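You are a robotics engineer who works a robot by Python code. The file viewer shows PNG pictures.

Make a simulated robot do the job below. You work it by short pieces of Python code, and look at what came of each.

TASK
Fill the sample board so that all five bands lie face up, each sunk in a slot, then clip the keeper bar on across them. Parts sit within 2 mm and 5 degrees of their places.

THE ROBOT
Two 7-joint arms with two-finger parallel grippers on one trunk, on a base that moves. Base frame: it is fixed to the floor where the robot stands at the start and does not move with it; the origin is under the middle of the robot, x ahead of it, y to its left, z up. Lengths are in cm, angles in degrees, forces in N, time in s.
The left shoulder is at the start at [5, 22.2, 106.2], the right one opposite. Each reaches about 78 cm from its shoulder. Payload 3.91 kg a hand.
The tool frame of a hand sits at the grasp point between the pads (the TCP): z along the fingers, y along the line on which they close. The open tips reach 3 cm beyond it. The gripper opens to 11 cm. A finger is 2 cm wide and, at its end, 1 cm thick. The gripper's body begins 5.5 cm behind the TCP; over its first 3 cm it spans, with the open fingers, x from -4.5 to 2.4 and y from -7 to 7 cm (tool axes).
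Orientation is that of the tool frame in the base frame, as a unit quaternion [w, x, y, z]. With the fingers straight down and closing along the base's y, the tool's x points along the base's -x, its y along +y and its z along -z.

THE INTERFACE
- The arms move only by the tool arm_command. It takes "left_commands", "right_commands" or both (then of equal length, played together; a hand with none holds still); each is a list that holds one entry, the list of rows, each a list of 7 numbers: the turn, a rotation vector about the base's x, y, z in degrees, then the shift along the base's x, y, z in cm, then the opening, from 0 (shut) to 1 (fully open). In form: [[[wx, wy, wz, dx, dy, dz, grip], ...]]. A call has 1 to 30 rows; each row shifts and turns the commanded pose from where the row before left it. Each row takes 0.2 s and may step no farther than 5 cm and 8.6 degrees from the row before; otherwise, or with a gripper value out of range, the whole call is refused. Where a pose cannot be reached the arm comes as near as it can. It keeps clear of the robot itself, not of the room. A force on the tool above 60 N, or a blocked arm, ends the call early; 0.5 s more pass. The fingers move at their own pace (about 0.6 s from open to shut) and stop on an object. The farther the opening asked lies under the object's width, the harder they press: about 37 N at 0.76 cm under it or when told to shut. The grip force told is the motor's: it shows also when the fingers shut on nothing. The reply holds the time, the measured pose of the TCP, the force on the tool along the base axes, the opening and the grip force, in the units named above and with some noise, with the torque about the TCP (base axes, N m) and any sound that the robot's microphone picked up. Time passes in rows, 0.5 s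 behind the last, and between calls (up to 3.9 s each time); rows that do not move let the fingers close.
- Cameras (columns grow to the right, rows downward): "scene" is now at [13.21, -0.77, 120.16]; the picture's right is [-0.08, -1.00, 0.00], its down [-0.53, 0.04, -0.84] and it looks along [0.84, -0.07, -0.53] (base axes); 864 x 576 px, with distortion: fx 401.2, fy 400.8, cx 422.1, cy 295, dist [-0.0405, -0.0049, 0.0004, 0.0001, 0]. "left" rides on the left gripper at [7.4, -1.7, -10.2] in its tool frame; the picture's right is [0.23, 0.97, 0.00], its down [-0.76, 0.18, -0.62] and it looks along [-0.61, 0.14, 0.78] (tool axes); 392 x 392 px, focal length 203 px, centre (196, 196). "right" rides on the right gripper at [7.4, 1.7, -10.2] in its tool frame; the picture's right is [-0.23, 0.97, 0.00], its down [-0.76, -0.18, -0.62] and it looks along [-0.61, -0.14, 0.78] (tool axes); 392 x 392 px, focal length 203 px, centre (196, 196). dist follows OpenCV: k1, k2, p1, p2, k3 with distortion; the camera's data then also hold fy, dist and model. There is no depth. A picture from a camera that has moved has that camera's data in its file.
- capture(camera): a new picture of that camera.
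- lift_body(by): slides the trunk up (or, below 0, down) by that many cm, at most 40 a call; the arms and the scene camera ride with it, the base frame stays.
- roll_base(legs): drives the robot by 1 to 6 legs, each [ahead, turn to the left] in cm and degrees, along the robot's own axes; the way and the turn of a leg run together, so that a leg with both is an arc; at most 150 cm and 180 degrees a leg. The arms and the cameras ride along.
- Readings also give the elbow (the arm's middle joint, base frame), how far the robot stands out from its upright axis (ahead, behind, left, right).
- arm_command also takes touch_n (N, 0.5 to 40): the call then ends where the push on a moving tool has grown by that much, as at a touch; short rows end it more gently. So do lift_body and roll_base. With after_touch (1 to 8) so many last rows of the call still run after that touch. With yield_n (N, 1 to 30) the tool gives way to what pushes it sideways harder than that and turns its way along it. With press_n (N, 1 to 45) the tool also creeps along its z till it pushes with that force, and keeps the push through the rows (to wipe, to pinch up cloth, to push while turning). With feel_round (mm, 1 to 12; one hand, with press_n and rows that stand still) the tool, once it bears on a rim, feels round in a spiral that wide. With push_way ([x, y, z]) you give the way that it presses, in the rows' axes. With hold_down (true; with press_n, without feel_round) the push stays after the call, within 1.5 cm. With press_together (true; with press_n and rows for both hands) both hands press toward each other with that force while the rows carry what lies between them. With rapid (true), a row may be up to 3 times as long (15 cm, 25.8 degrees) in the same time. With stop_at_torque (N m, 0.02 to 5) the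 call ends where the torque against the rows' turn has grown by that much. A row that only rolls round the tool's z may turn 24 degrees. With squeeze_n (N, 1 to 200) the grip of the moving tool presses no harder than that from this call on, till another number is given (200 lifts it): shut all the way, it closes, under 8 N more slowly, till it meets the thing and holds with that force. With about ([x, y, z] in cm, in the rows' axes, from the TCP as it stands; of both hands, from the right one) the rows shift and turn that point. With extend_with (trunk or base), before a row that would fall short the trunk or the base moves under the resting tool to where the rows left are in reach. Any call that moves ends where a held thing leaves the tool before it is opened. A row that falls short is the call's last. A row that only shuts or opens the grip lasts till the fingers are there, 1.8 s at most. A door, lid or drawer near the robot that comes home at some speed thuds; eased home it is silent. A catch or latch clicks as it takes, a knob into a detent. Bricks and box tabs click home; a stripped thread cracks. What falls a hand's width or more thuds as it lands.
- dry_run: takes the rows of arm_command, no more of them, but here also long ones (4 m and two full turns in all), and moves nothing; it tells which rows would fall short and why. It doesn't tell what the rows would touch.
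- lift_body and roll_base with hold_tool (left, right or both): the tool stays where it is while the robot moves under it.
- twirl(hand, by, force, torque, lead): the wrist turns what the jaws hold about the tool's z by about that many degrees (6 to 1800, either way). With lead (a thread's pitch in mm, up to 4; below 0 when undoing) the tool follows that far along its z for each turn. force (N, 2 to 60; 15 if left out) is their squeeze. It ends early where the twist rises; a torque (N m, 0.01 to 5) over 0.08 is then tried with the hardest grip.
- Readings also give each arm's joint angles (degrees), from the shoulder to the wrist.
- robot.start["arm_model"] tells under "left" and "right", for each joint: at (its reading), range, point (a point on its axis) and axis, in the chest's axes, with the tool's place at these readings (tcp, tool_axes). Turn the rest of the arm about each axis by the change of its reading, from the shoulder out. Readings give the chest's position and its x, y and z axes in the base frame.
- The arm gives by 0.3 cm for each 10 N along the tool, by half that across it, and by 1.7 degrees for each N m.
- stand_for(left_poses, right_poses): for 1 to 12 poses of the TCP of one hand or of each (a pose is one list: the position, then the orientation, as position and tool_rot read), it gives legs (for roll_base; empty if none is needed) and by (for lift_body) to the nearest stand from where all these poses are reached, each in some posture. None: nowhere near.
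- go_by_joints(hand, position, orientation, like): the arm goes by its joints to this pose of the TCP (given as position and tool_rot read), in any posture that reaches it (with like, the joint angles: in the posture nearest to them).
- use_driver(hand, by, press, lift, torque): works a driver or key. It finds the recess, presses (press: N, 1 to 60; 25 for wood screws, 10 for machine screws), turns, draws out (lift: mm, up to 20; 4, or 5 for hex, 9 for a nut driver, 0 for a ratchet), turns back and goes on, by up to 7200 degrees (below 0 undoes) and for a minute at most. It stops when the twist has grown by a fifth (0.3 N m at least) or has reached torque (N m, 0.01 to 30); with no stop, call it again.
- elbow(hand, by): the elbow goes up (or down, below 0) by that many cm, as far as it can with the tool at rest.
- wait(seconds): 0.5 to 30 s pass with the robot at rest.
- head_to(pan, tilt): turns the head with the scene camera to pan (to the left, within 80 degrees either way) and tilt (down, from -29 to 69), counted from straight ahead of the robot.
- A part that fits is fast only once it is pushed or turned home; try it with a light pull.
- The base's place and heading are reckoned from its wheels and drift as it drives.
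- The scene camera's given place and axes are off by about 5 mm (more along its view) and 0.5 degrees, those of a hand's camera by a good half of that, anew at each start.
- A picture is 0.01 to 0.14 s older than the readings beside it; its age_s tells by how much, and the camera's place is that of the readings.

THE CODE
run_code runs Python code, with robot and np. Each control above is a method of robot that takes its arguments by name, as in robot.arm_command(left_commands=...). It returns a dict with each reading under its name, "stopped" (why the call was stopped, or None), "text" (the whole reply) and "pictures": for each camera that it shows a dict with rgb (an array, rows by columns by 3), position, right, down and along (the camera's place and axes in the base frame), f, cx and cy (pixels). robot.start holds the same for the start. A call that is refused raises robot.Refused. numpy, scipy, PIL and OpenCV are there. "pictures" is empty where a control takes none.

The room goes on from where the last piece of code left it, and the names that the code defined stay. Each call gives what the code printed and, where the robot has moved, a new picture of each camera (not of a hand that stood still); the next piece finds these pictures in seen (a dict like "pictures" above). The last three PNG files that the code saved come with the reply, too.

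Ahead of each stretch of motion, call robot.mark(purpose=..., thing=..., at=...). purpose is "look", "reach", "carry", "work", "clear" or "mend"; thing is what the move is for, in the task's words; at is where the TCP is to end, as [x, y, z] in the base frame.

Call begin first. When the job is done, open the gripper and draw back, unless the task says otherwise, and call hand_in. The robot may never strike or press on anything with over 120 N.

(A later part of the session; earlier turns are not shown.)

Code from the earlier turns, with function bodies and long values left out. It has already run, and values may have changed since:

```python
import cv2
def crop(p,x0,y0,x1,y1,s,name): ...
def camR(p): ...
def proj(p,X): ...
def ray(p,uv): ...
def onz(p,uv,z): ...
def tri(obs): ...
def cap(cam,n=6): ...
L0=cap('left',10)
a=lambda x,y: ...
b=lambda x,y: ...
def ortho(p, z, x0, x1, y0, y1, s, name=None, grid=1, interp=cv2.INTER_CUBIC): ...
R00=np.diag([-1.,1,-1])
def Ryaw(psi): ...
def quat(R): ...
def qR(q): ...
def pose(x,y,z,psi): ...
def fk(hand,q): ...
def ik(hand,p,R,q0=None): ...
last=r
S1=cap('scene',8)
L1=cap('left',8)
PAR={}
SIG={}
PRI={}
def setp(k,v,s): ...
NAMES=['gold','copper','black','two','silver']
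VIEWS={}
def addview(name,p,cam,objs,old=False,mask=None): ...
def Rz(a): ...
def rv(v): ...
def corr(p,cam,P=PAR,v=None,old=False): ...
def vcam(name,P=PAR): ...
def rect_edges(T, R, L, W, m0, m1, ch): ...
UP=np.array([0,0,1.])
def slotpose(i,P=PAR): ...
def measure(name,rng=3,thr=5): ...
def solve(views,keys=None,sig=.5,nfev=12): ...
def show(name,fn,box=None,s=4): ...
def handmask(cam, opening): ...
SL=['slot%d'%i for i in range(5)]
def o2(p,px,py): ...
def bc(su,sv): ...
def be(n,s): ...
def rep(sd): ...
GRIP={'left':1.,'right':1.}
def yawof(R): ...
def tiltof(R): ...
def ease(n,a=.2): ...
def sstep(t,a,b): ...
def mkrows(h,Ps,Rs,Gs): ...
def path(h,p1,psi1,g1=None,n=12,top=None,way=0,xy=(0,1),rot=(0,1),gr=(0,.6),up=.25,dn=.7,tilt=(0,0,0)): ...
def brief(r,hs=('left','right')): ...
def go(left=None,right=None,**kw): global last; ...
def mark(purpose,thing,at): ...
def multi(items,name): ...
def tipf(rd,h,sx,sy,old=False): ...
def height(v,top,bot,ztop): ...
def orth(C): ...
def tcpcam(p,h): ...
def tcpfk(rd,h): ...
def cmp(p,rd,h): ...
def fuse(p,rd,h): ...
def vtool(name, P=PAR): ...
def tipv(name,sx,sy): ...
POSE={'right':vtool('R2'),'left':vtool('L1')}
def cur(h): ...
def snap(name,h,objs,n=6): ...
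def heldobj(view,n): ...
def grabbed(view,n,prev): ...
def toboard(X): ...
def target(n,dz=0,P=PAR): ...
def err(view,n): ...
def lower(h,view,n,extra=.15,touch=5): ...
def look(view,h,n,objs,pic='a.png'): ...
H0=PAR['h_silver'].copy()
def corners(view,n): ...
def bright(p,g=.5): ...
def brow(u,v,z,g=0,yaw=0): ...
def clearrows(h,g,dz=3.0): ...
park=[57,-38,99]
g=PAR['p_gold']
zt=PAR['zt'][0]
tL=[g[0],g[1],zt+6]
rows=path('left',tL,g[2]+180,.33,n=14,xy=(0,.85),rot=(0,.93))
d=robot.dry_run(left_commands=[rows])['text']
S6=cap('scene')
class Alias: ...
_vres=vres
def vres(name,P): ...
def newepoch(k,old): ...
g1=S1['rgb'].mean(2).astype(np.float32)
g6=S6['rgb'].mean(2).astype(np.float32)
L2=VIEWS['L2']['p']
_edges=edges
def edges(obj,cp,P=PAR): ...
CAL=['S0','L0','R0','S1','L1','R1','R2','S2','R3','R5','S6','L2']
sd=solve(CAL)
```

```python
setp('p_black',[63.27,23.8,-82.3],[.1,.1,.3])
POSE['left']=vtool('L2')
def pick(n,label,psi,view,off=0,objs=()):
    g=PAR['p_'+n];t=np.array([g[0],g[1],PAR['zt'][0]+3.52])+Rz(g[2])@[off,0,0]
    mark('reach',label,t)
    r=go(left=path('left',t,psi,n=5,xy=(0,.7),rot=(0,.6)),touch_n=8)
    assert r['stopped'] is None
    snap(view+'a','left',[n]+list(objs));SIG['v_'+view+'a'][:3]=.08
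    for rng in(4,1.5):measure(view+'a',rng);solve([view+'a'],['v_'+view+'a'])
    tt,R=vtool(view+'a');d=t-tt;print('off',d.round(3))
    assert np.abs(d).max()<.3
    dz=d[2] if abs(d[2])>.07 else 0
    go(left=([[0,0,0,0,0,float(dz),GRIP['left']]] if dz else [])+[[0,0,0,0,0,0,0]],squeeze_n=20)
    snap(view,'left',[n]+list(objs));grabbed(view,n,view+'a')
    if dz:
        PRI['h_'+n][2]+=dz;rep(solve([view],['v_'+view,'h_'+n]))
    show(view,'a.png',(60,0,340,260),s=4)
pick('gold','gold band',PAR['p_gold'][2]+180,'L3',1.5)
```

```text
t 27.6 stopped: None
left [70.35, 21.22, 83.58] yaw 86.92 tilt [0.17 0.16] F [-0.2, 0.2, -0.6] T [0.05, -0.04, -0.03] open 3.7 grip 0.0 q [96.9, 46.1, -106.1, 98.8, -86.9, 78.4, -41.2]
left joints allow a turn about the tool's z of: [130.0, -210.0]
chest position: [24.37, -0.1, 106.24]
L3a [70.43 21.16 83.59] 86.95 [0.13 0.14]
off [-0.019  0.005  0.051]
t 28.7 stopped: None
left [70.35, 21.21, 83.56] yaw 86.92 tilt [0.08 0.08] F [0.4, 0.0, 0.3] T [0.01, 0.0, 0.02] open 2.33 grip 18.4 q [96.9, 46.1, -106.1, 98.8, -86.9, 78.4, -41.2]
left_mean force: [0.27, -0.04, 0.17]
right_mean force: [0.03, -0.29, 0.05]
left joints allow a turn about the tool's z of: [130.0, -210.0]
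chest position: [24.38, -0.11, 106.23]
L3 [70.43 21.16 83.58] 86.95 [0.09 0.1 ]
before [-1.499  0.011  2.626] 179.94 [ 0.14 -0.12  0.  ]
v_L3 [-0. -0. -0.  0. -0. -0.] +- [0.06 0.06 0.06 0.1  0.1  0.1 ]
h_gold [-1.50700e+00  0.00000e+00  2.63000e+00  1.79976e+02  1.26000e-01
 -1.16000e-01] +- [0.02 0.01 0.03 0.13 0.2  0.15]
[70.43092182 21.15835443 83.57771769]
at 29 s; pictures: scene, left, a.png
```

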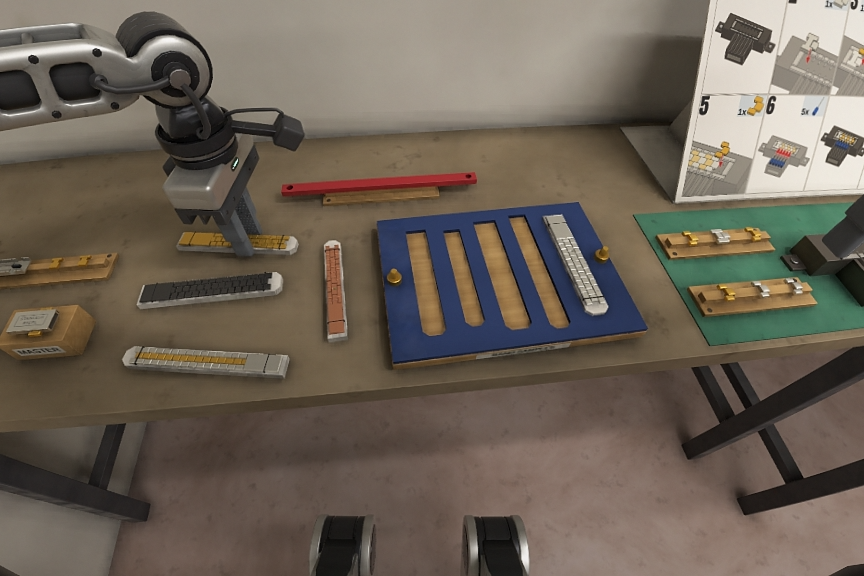

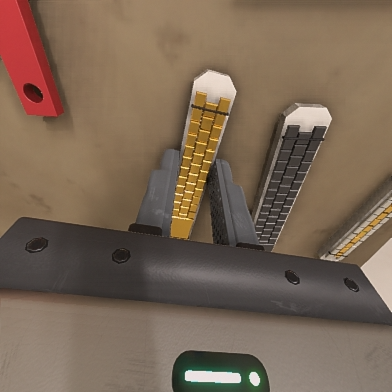

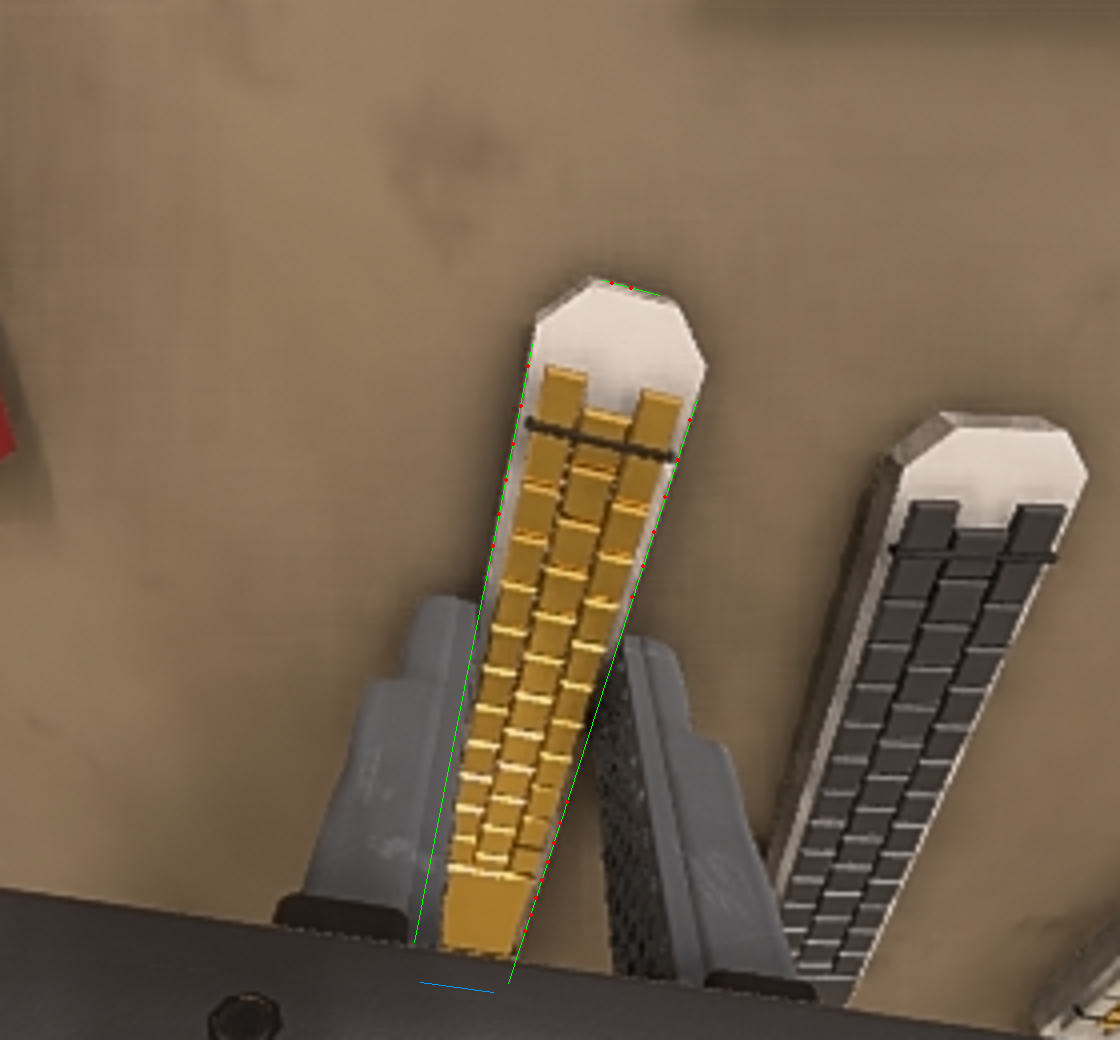

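```python
POSE['left']=vtool('L3a')
def carry(n,label,N,way,dz=.85,top=88.8):
    t,R=target(n,dz)
    rows=path('left',t,yawof(R),n=N,top=top,way=way,xy=(2/N,1-3/N),rot=(3/N,1-3/N),up=4/N,dn=1-5/N,tilt=tiltof(R))
    d=robot.dry_run(left_commands=[rows])['text'];print(d);assert d.startswith('every')
    mark('carry',label,target(n)[0]);return go(left=rows)
def scenecheck(sv,hv,slots,box,fn='b.png',s=8):
    addview(sv,cap('scene'),'scene',['board']+list(slots));measure(sv,3);solve([sv],['v_'+sv]);measure(sv,1.5);rep(solve([sv],['v_'+sv]))
    o=VIEWS[sv]['objs'];VIEWS[sv]['objs']=o+['held_'+hv];show(sv,fn,box,s=s);VIEWS[sv]['objs']=o
carry('gold','gold band',17,-1)
look('L4','left','gold',['board']+SL[1:4]);corners('L4','gold')
scenecheck('S7','L4',SL[2:4],(370,205,490,345))
```

```text
every row is in reach
t 32.5 stopped: None
left [62.4, -0.82, 85.92] yaw 7.91 tilt [-0.24  0.21] F [-0.5, 0.3, -0.9] T [-0.01, 0.03, 0.02] open 2.33 grip 18.2 q [96.7, 14.6, -99.5, 101.5, -84.9, 80.9, -85.9]
left joints allow a turn about the tool's z of: [80.0, -260.0]
chest position: [24.34, -0.02, 106.11]
L4 [62.41 -0.84 85.92] 7.91 [-0.25  0.22]
v_L4 [ 0.056 -0.029  0.098  0.002 -0.034  0.031] +- [0.02 0.02 0.01 0.08 0.06 0.06]
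h_gold [-1.50500e+00 -0.00000e+00  2.61500e+00  1.80098e+02  1.58000e-01
 -1.45000e-01] +- [0.01 0.01 0.03 0.13 0.2  0.15]
fit 0.012
to go [ 0.024 -0.056 -0.894] board axes [ 0.016 -0.058 -0.894] turn [ 0.44 -0.34  0.21]
square end gap 0.079 v off 0.002 bottom z 0.376
round end gap -0.001 v off 0.058 bottom z 0.480
v_S7 [-0.007  0.002  0.001  0.019 -0.011  0.023] +- [0.03 0.03 0.03 0.04 0.04 0.05]
at 32 s; pictures: scene, left, a.png, b.png
```

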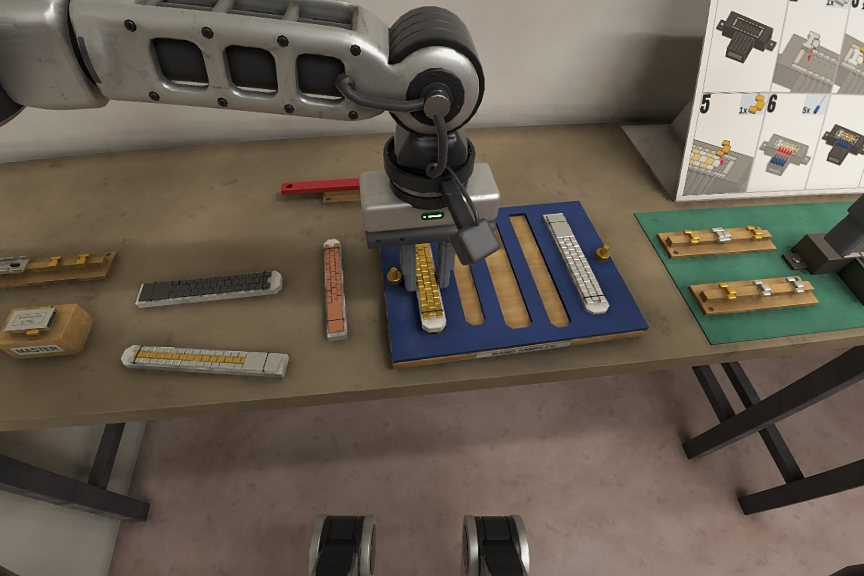

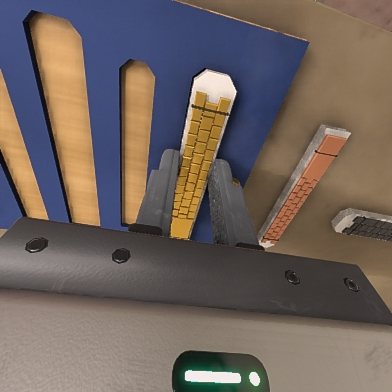

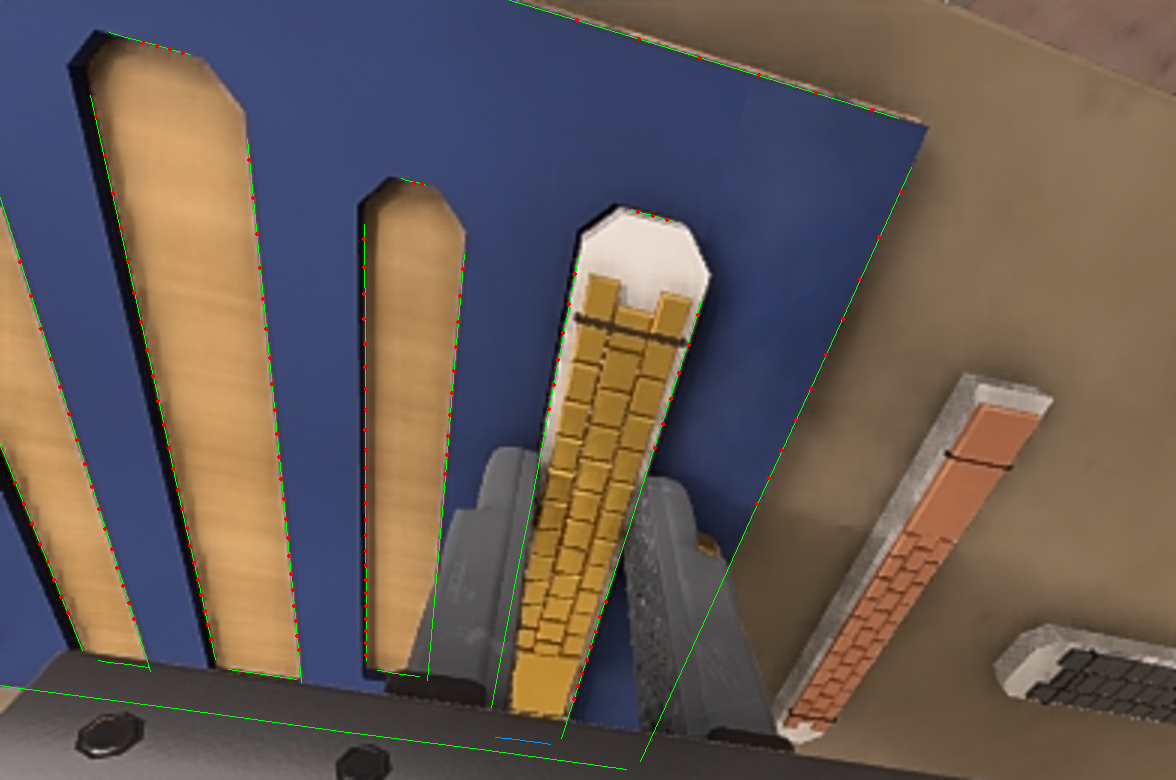

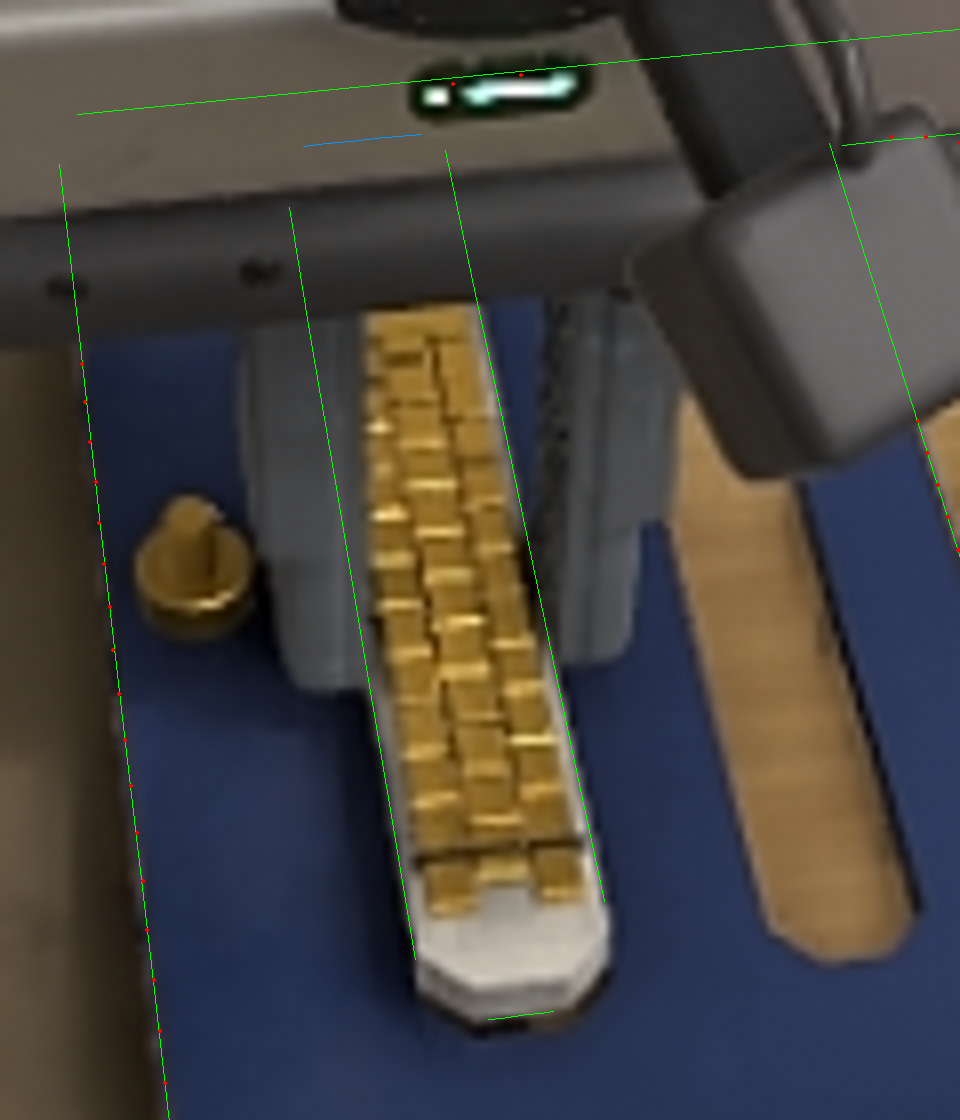

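```python
def ends(view,n):
    t,R=vtool(view);h=PAR['h_'+n];T=t+R@h[:3];B=R@R00@Rz(h[3])@rv([h[4],h[5],0]);L,W=PAR['d_'+n];i=NAMES.index(n)
    E=np.array([toboard(T+B@[s*L/2,0,-PAR['th'][0]])[0]-[PAR['su'][i],PAR['sv'][i],0] for s in(-1,1)])
    c=E.mean(0);return c,np.degrees((E[0,1]-E[1,1])/L),E[:,2].min()
def torim(view,n,gap=.1):
    c,yw,zm=ends(view,n);dz=min(0,gap-zm)
    return go(left=[brow(-c[0]*.7,-c[1]*.7,dz*.5,0,-yw*.7),brow(-c[0]*.3,-c[1]*.3,dz*.5,0,-yw*.3)],touch_n=5)
def seat(view,n):
    c,yw,zm=ends(view,n);dz=-(c[2]+PAR['depth'][0]+.18)
    return go(left=[brow(-c[0],-c[1],-.05,0,-yw)]+[brow(0,0,(dz+.05)/4)]*4,touch_n=6)
torim('L4','gold')
look('L5','left','gold',['board']+SL[1:4]);corners('L5','gold')
c,yw,zm=ends('L5','gold')
if abs(c[0])<.04 and abs(c[1])<.04:
    seat('L5','gold');SIG['h_gold'][5]=3
    look('L6','left','gold',['board']+SL[1:4]);corners('L6','gold')
    scenecheck('S8','L6',SL[2:4],(370,205,490,345))
```

```text
t 33.3 stopped: None
left [62.49, -0.78, 85.55] yaw 7.91 tilt [-0.13  0.22] F [-0.2, 0.0, -0.5] T [-0.02, 0.02, -0.03] open 2.33 grip 18.2 q [96.4, 14.6, -99.7, 101.4, -85.3, 80.7, -85.9]
left joints allow a turn about the tool's z of: [80.0, -260.0]
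chest position: [24.34, -0.02, 106.11]
L5 [62.51 -0.79 85.55] 7.9 [-0.12  0.26]
v_L5 [ 0.031 -0.055  0.03  -0.002 -0.107 -0.021] +- [0.02 0.02 0.01 0.08 0.06 0.05]
h_gold [-1.57900e+00  0.00000e+00  2.61500e+00  1.80091e+02  1.58000e-01
 -1.45000e-01] +- [0.02 0.01 0.03 0.12 0.2  0.15]
fit 0.088
to go [-0.106 -0.063 -0.568] board axes [-0.114 -0.048 -0.568] turn [ 0.39 -0.34  0.24]
square end gap -0.051 v off -0.010 bottom z 0.051
round end gap 0.129 v off 0.052 bottom z 0.153
at 33 s; pictures: scene, left, a.png
```

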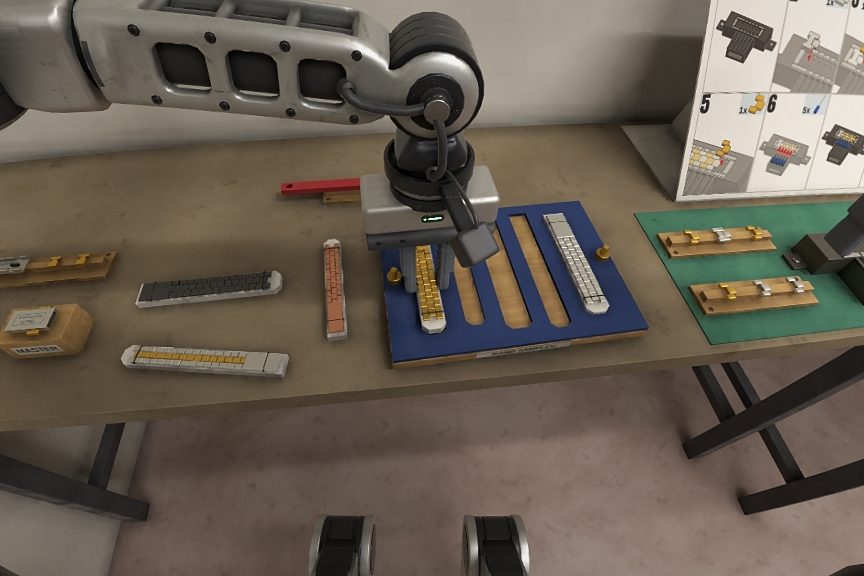

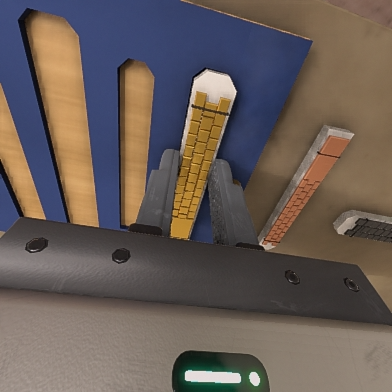

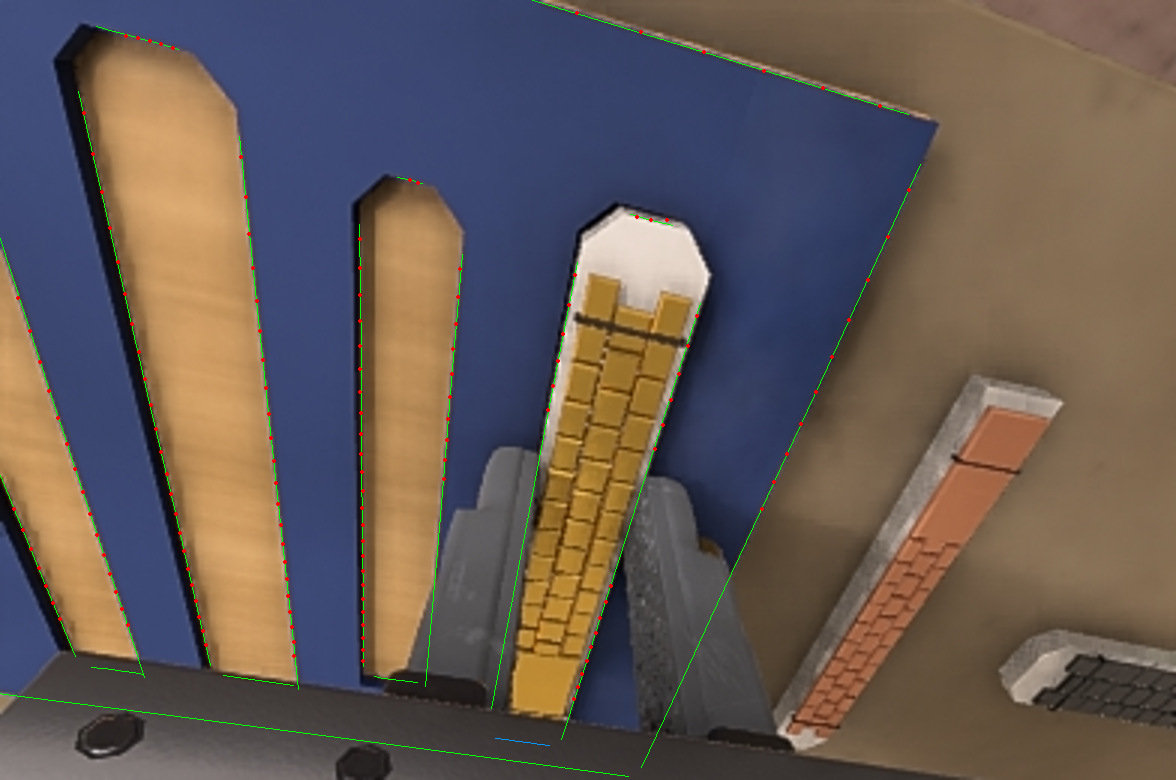

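```python
def slip(a,b,box):
    A=VIEWS[a]['p']['rgb'].mean(2).astype(np.float32)[box[1]:box[3],box[0]:box[2]].copy();B=VIEWS[b]['p']['rgb'].mean(2).astype(np.float32)[box[1]:box[3],box[0]:box[2]].copy()
    cc,M=cv2.findTransformECC(A,B,np.eye(2,3,dtype=np.float32),cv2.MOTION_TRANSLATION,(3,100,1e-6),None,1);return round(cc,2),M[:,2].round(2)
print(slip('L3','L4',(195,84,230,122)),slip('L4','L5',(195,84,230,122)))
def intool(view,uv,z):
    t,R=vtool(view);c=vcam(view);d=ray(c,uv)@R;o=R.T@(c['position']-t);return o+d*((z-o[2])/d[:,2])[:,None]
multi([(VIEWS[v]['p'],(185,60,245,120),9) for v in('L3','L4','L5')],'a.png')
PRI['h_gold'][0]=-1.505;SIG['h_gold'][0]=.003;solve(['L5'],['v_L5','h_gold']);corners('L5','gold')
U=[o for o in VIEWS['L5']['obs'] if o[0]=='held_L5' and o[1]=='n'][0][3];print(intool('L5',U,2.6)[:,0]-PAR['d_gold'][0]/2)
```

```text
(0.95, array([-0.01, -0.04], dtype=float32)) (1.0, array([-0.02, -0.01], dtype=float32))
square end gap 0.023 v off -0.010 bottom z 0.053
round end gap 0.055 v off 0.052 bottom z 0.154
[-1.41621145 -1.4883637  -1.49765352]
at 33 s; pictures: a.png
```

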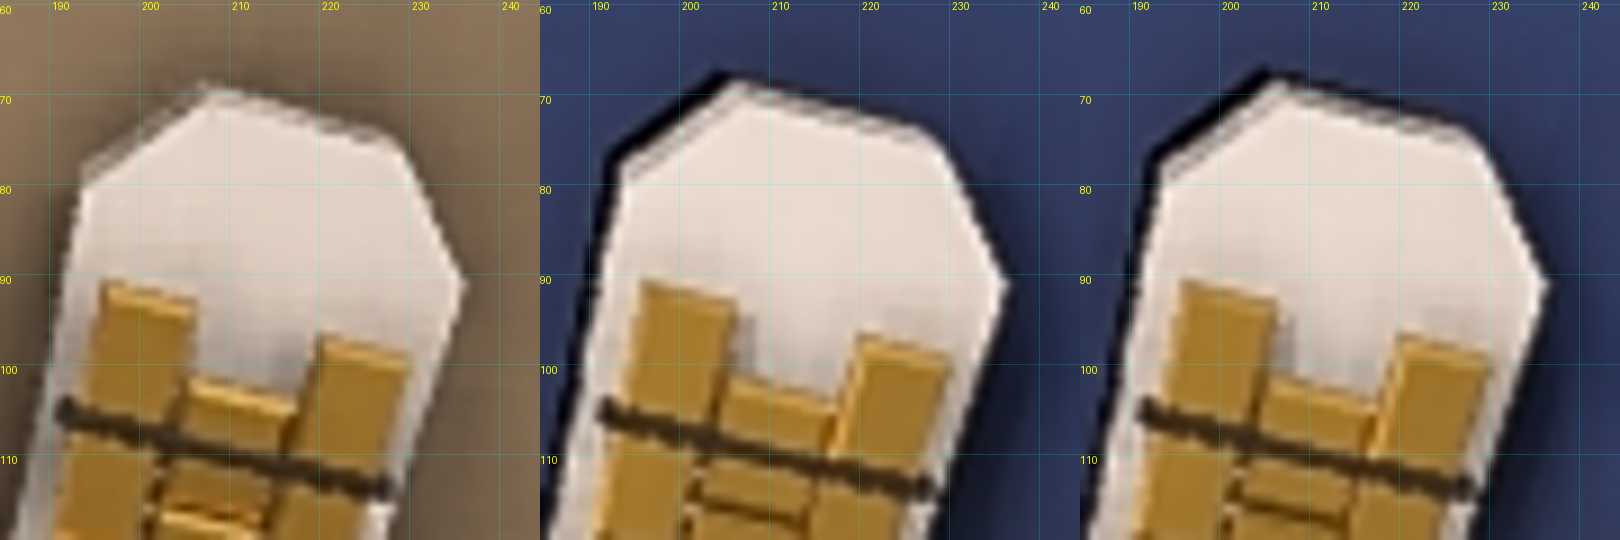

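```python
seat('L5','gold');SIG['h_gold'][5]=3
look('L6','left','gold',['board']+SL[1:4]);corners('L6','gold');print(slip('L5','L6',(195,84,230,122)))
scenecheck('S8','L6',SL[2:4],(370,205,490,345))
```

```text
t 34.6 stopped: None
left [62.37, -0.8, 85.07] yaw 8.38 tilt [-0.01  0.11] F [-0.6, 0.8, 4.9] T [0.03, -0.01, -0.04] open 2.33 grip 17.4 q [95.9, 14.4, -100.2, 101.3, -86.0, 80.3, -85.3]
left joints allow a turn about the tool's z of: [80.0, -260.0]
chest position: [24.32, -0.01, 106.12]
L6 [62.38 -0.76 85.  ] 8.36 [-0.09  0.12]
v_L6 [-0.06   0.042  0.037 -0.006 -0.118 -0.035] +- [0.02 0.02 0.01 0.08 0.06 0.06]
h_gold [-1.50500e+00  4.00000e-03  2.62400e+00  1.80107e+02  1.40000e-01
 -5.26000e-01] +- [0.   0.01 0.03 0.2  0.2  0.99]
fit 0.09
to go [-0.029 -0.023 -0.069] board axes [-0.032 -0.019 -0.069] turn [ 0.41 -0.57 -0.24]
square end gap 0.045 v off 0.038 bottom z -0.485
round end gap 0.033 v off -0.025 bottom z -0.322
(0.99, array([ 0.1 , -0.06], dtype=float32))
v_S8 [-0.007 -0.003  0.001  0.014 -0.003  0.015] +- [0.03 0.03 0.03 0.04 0.04 0.05]
at 35 s; pictures: scene, left, a.png, b.png
```

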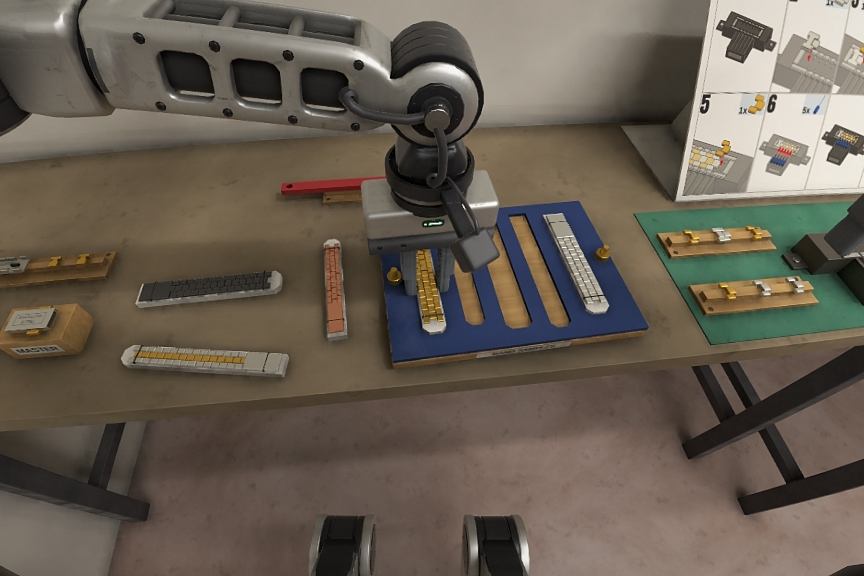

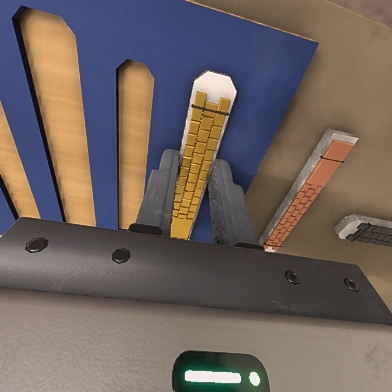

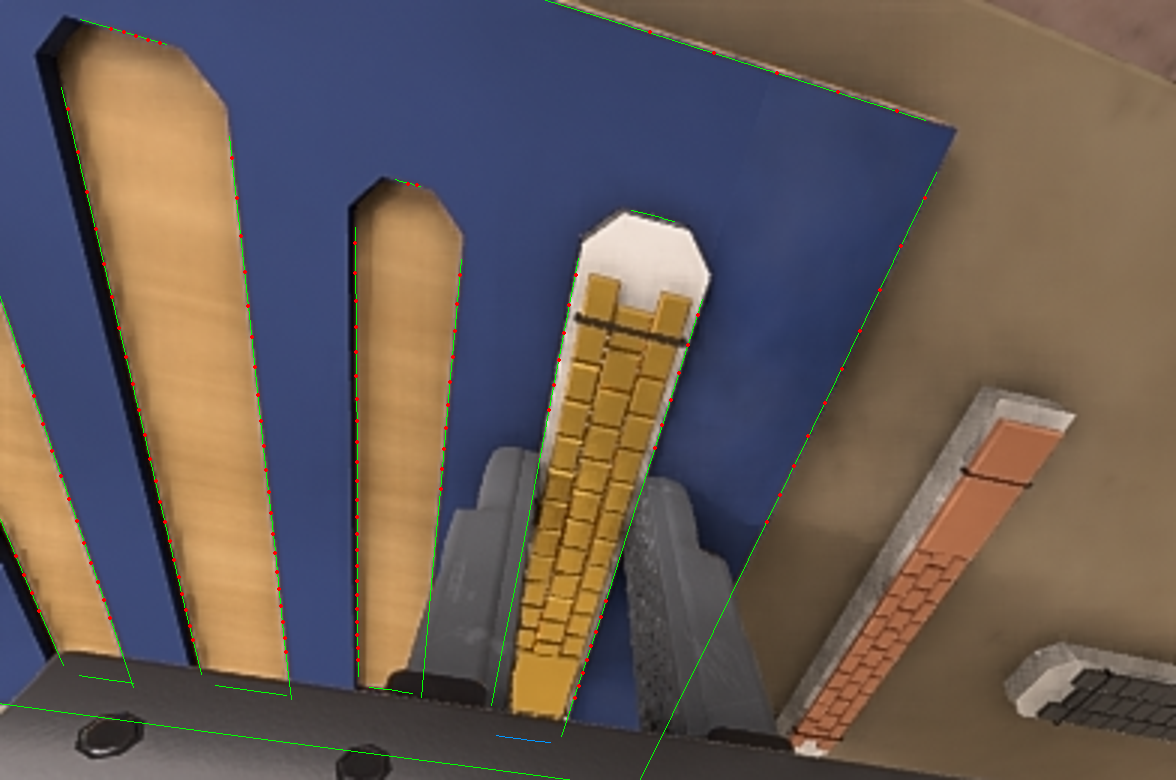

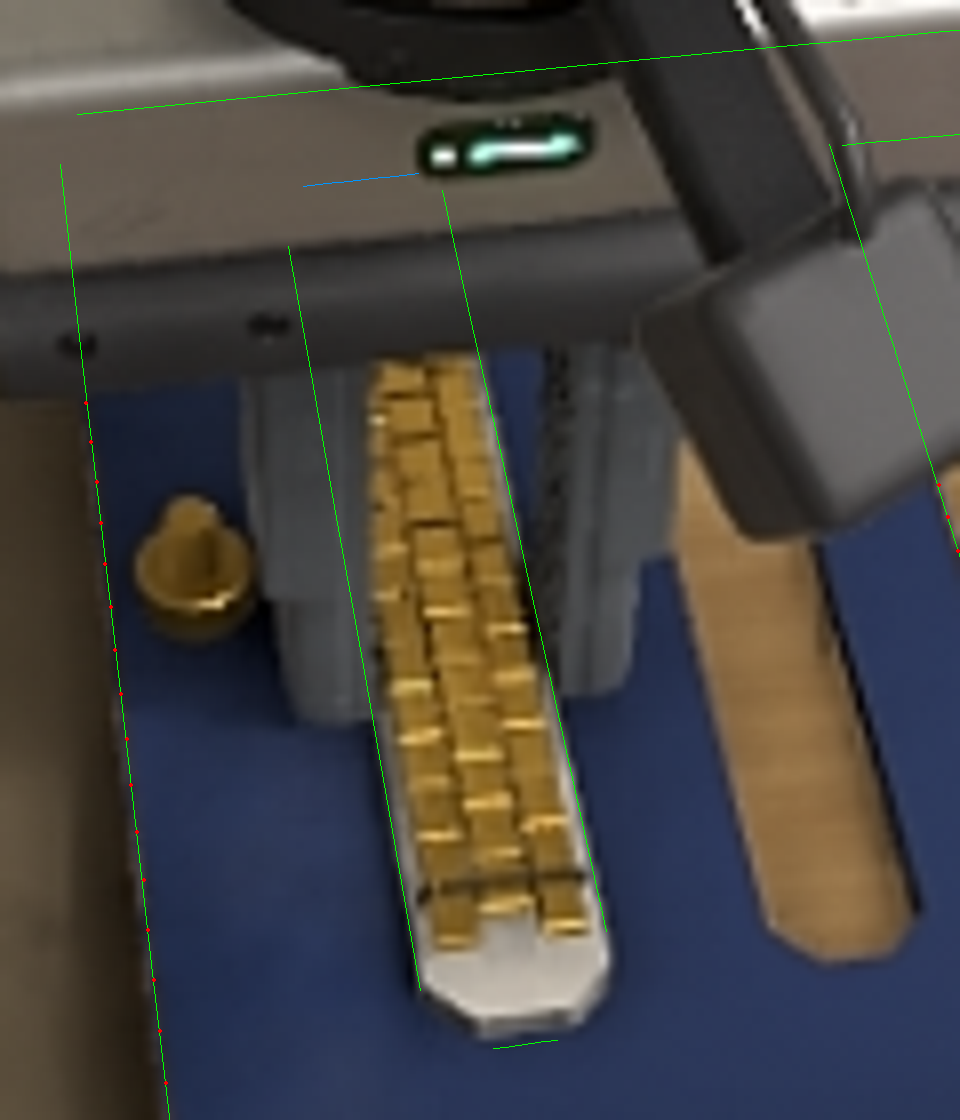

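```python
def leave_to(lbl0,g0,t,psi,g1,label,at,N,way=0,top=88.3):
    p0,R0_=POSE['left']
    rows=[[0,0,0,0,0,0,g0]];GRIP['left']=g0
    rows+=path('left',t,psi,g1,n=N,top=top,way=way,xy=(2/N,1-1/N),rot=(3/N,1-1/N),gr=(3/N,.8),up=3/N,dn=1-4/N)
    d=robot.dry_run(left_commands=[rows])['text'];print(d);assert d.startswith('every')
    mark('clear',lbl0,p0+np.array(rows[:3])[:,3:6].sum(0));r=go(left=rows[:3]);assert r['stopped'] is None
    mark('reach',label,at);return go(left=rows[3:])
def hoverfit(view,n,pic='a.png'):
    snap(view,'left',[n]);setp('p_'+n,PAR['p_'+n],[.3,.3,1]);i=NAMES.index(n)
    setp('d_'+n,[PAR['sL'][i]-.08,PAR['sW'][i]-.065],[.03,.03])
    for rng in(5,1.5):measure(view,rng);sd=solve([view],['v_'+view,'p_'+n,'d_'+n])
    rep(sd);POSE['left']=vtool(view);show(view,pic,(60,0,340,260),s=4)
def boardfit(sv,slots,fn='b.png'):
    addview(sv,cap('scene'),'scene',['board']+list(slots));PAR['v_'+sv]=PAR['v_S6'].copy();b=PAR['board'].copy()
    for rng in(3,1.5):measure(sv,rng);solve([sv],['board'])
    print('board moved',(PAR['board']-b).round(3));nb=PAR['board'].copy();PAR['board']=b
    crop(VIEWS[sv]['p'],365,190,660,375,5,fn);return nb
g=PAR['p_black'];zt=PAR['zt'][0]
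leave_to('gold band',.248,[g[0],g[1],zt+6],g[2]+180,.36,'black band',[g[0],g[1],zt+3.5],16)
hoverfit('L7','black');boardfit('S9',SL[1:4])
```

```text
every row is in reach
t 36.1 stopped: None
left [62.45, -0.86, 87.23] yaw 8.38 tilt [-0.01  0.11] F [-0.6, 1.3, -0.5] T [0.02, -0.01, 0.0] open 2.75 grip 0.2 q [97.9, 14.7, -98.2, 101.5, -83.6, 82.3, -85.5]
left joints allow a turn about the tool's z of: [80.0, -260.0]
chest position: [24.34, -0.01, 106.11]
t 39.4 stopped: None
left [63.14, 23.74, 86.0] yaw 97.87 tilt [-0.18  0.31] F [-0.8, -0.4, 0.2] T [-0.04, 0.02, -0.01] open 4.03 grip 0.1 q [102.0, 59.5, -106.3, 117.3, -87.0, 81.9, -25.0]
left joints allow a turn about the tool's z of: [140.0, -190.0]
chest position: [24.34, -0.02, 106.12]
L7 [63.13 23.81 86.  ] 97.98 [-0.18  0.32]
v_L7 [-0.001  0.022 -0.033 -0.019 -0.002 -0.005] +- [0.06 0.05 0.05 0.09 0.1  0.1 ]
p_black [ 63.203  23.855 -82.576] +- [0.07 0.07 0.15]
d_black [15.913  2.783] +- [0.03 0.01]
board moved [-0.004  0.003 -0.002]
at 39 s; pictures: scene, left, a.png, b.png
```

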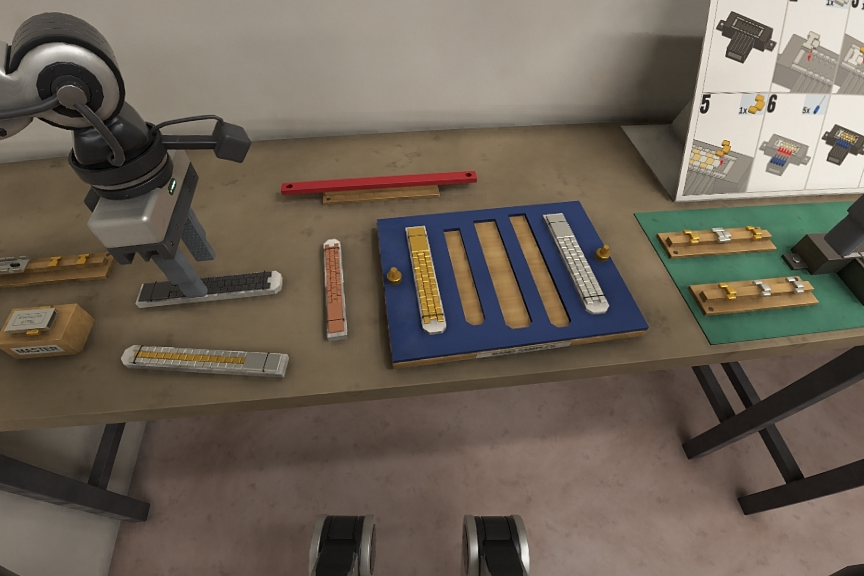

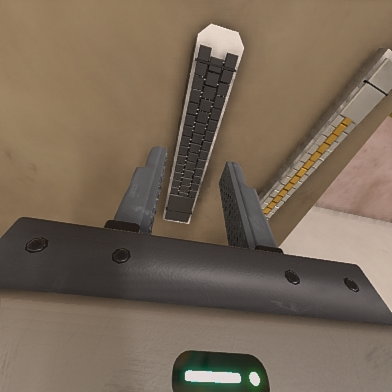

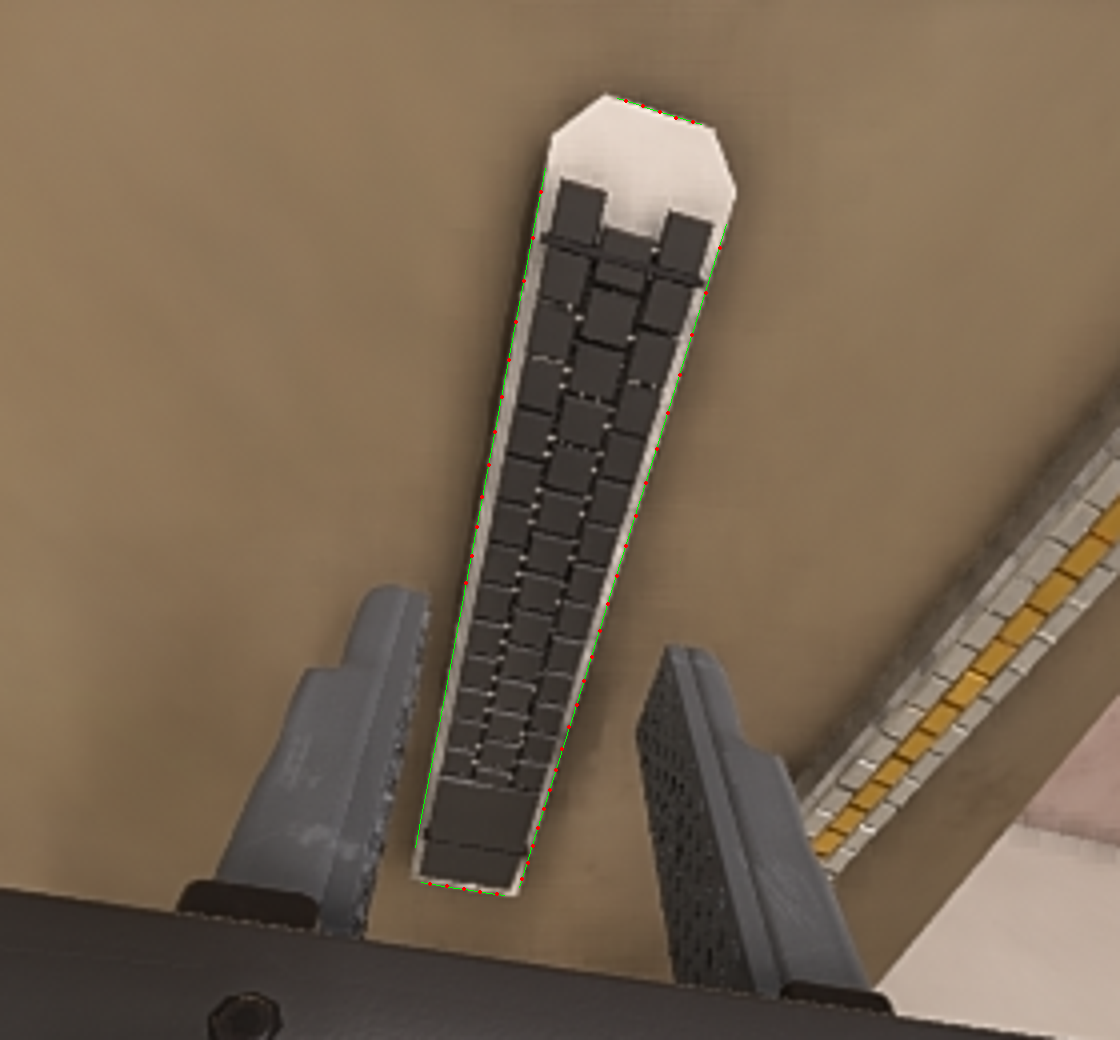

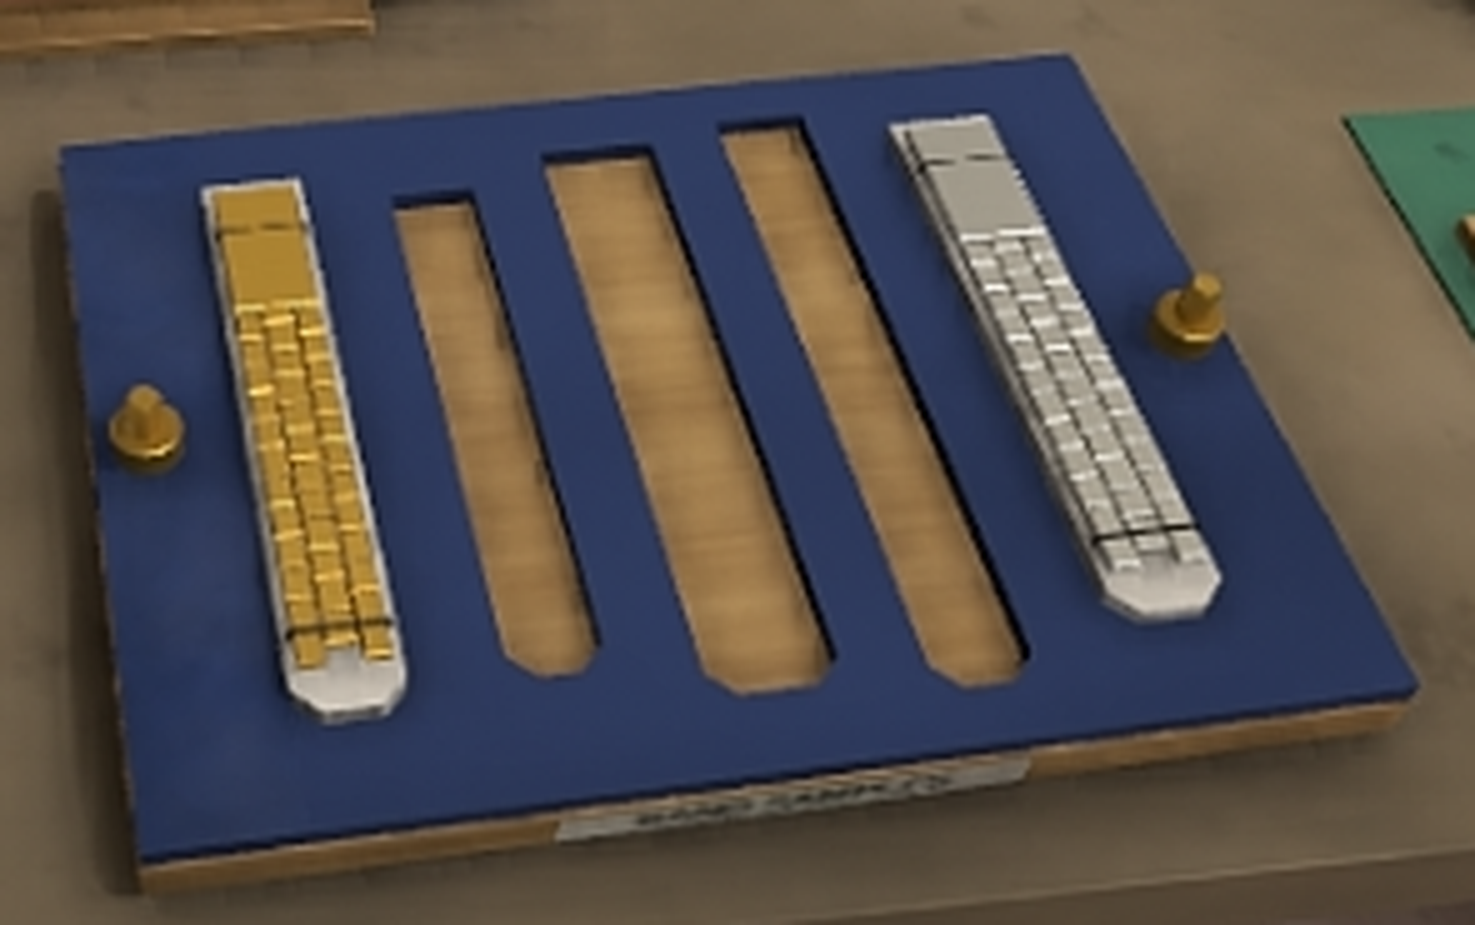

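```python
pick('black','black band',PAR['p_black'][2]+180,'L8',0)
assert 2.6<last['left_opening']<2.9
POSE['left']=vtool('L8')
carry('black','black band',19,-1,dz=.8)
look('L9','left','black',['board','slot1','slot3']);corners('L9','black');print(slip('L8','L9',(198,45,236,100)))
```

```text
t 40.8 stopped: None
left [63.31, 23.87, 83.7] yaw 97.54 tilt [-0.23 -0.26] F [-0.2, -0.3, -0.1] T [0.01, 0.01, 0.02] open 4.03 grip 0.0 q [98.9, 59.4, -107.6, 117.1, -90.5, 78.9, -25.2]
left joints allow a turn about the tool's z of: [140.0, -190.0]
chest position: [24.35, -0.01, 106.12]
L8a [63.34 23.87 83.66] 97.48 [-0.26 -0.26]
off [-0.023 -0.055  0.068]
t 42.0 stopped: None
left [63.3, 23.83, 83.7] yaw 97.46 tilt [ 0.33 -0.14] F [0.1, 0.0, 0.4] T [-0.02, -0.01, 0.03] open 2.73 grip 17.7 q [99.0, 59.0, -107.7, 117.1, -90.7, 79.2, -24.8]
left_mean force: [-0.07, 0.18, 0.25]
right_mean force: [0.03, 0.02, -0.12]
left joints allow a turn about the tool's z of: [140.0, -190.0]
chest position: [24.34, -0.01, 106.12]
L8 [63.3  23.87 83.63] 97.45 [ 0.28 -0.15]
before [0.039 0.039 2.605] 179.97 [-0.19  0.28  0.  ]
v_L8 [ 0. -0.  0. -0. -0.  0.] +- [0.06 0.06 0.06 0.1  0.1  0.1 ]
h_black [ 2.90000e-02 -1.10000e-02  2.59700e+00  1.79875e+02 -1.73000e-01
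  2.53000e-01] +- [0.01 0.01 0.03 0.11 0.2  0.15]
[63.30191755 23.86883805 83.62546782]
every row is in reach
t 46.2 stopped: None
left [65.16, -9.34, 85.84] yaw 8.02 tilt [-0.02  0.23] F [0.3, -0.2, -2.0] T [-0.01, -0.01, -0.02] open 2.73 grip 18.5 q [94.2, -2.4, -97.4, 79.4, -84.2, 83.3, -90.5]
left joints allow a turn about the tool's z of: [80.0, -280.0]
chest position: [24.34, -0.02, 106.09]
L9 [65.2  -9.38 85.86] 8.09 [-0.12  0.19]
v_L9 [ 0.075  0.029  0.053  0.029 -0.002  0.034] +- [0.02 0.03 0.01 0.08 0.04 0.07]
h_black [ 3.20000e-02 -7.00000e-03  2.59100e+00  1.79917e+02 -1.64000e-01
  2.45000e-01] +- [0.01 0.01 0.03 0.11 0.2  0.15]
fit 0.089
to go [ 0.015  0.008 -0.919] board axes [ 0.016  0.005 -0.919] turn [-0.08 -0.01  0.2 ]
square end gap 0.059 v off -0.027 bottom z 0.464
round end gap 0.028 v off 0.027 bottom z 0.462
(0.97, array([0.23, 0.06], dtype=float32))
at 46 s; pictures: scene, left, a.png
```

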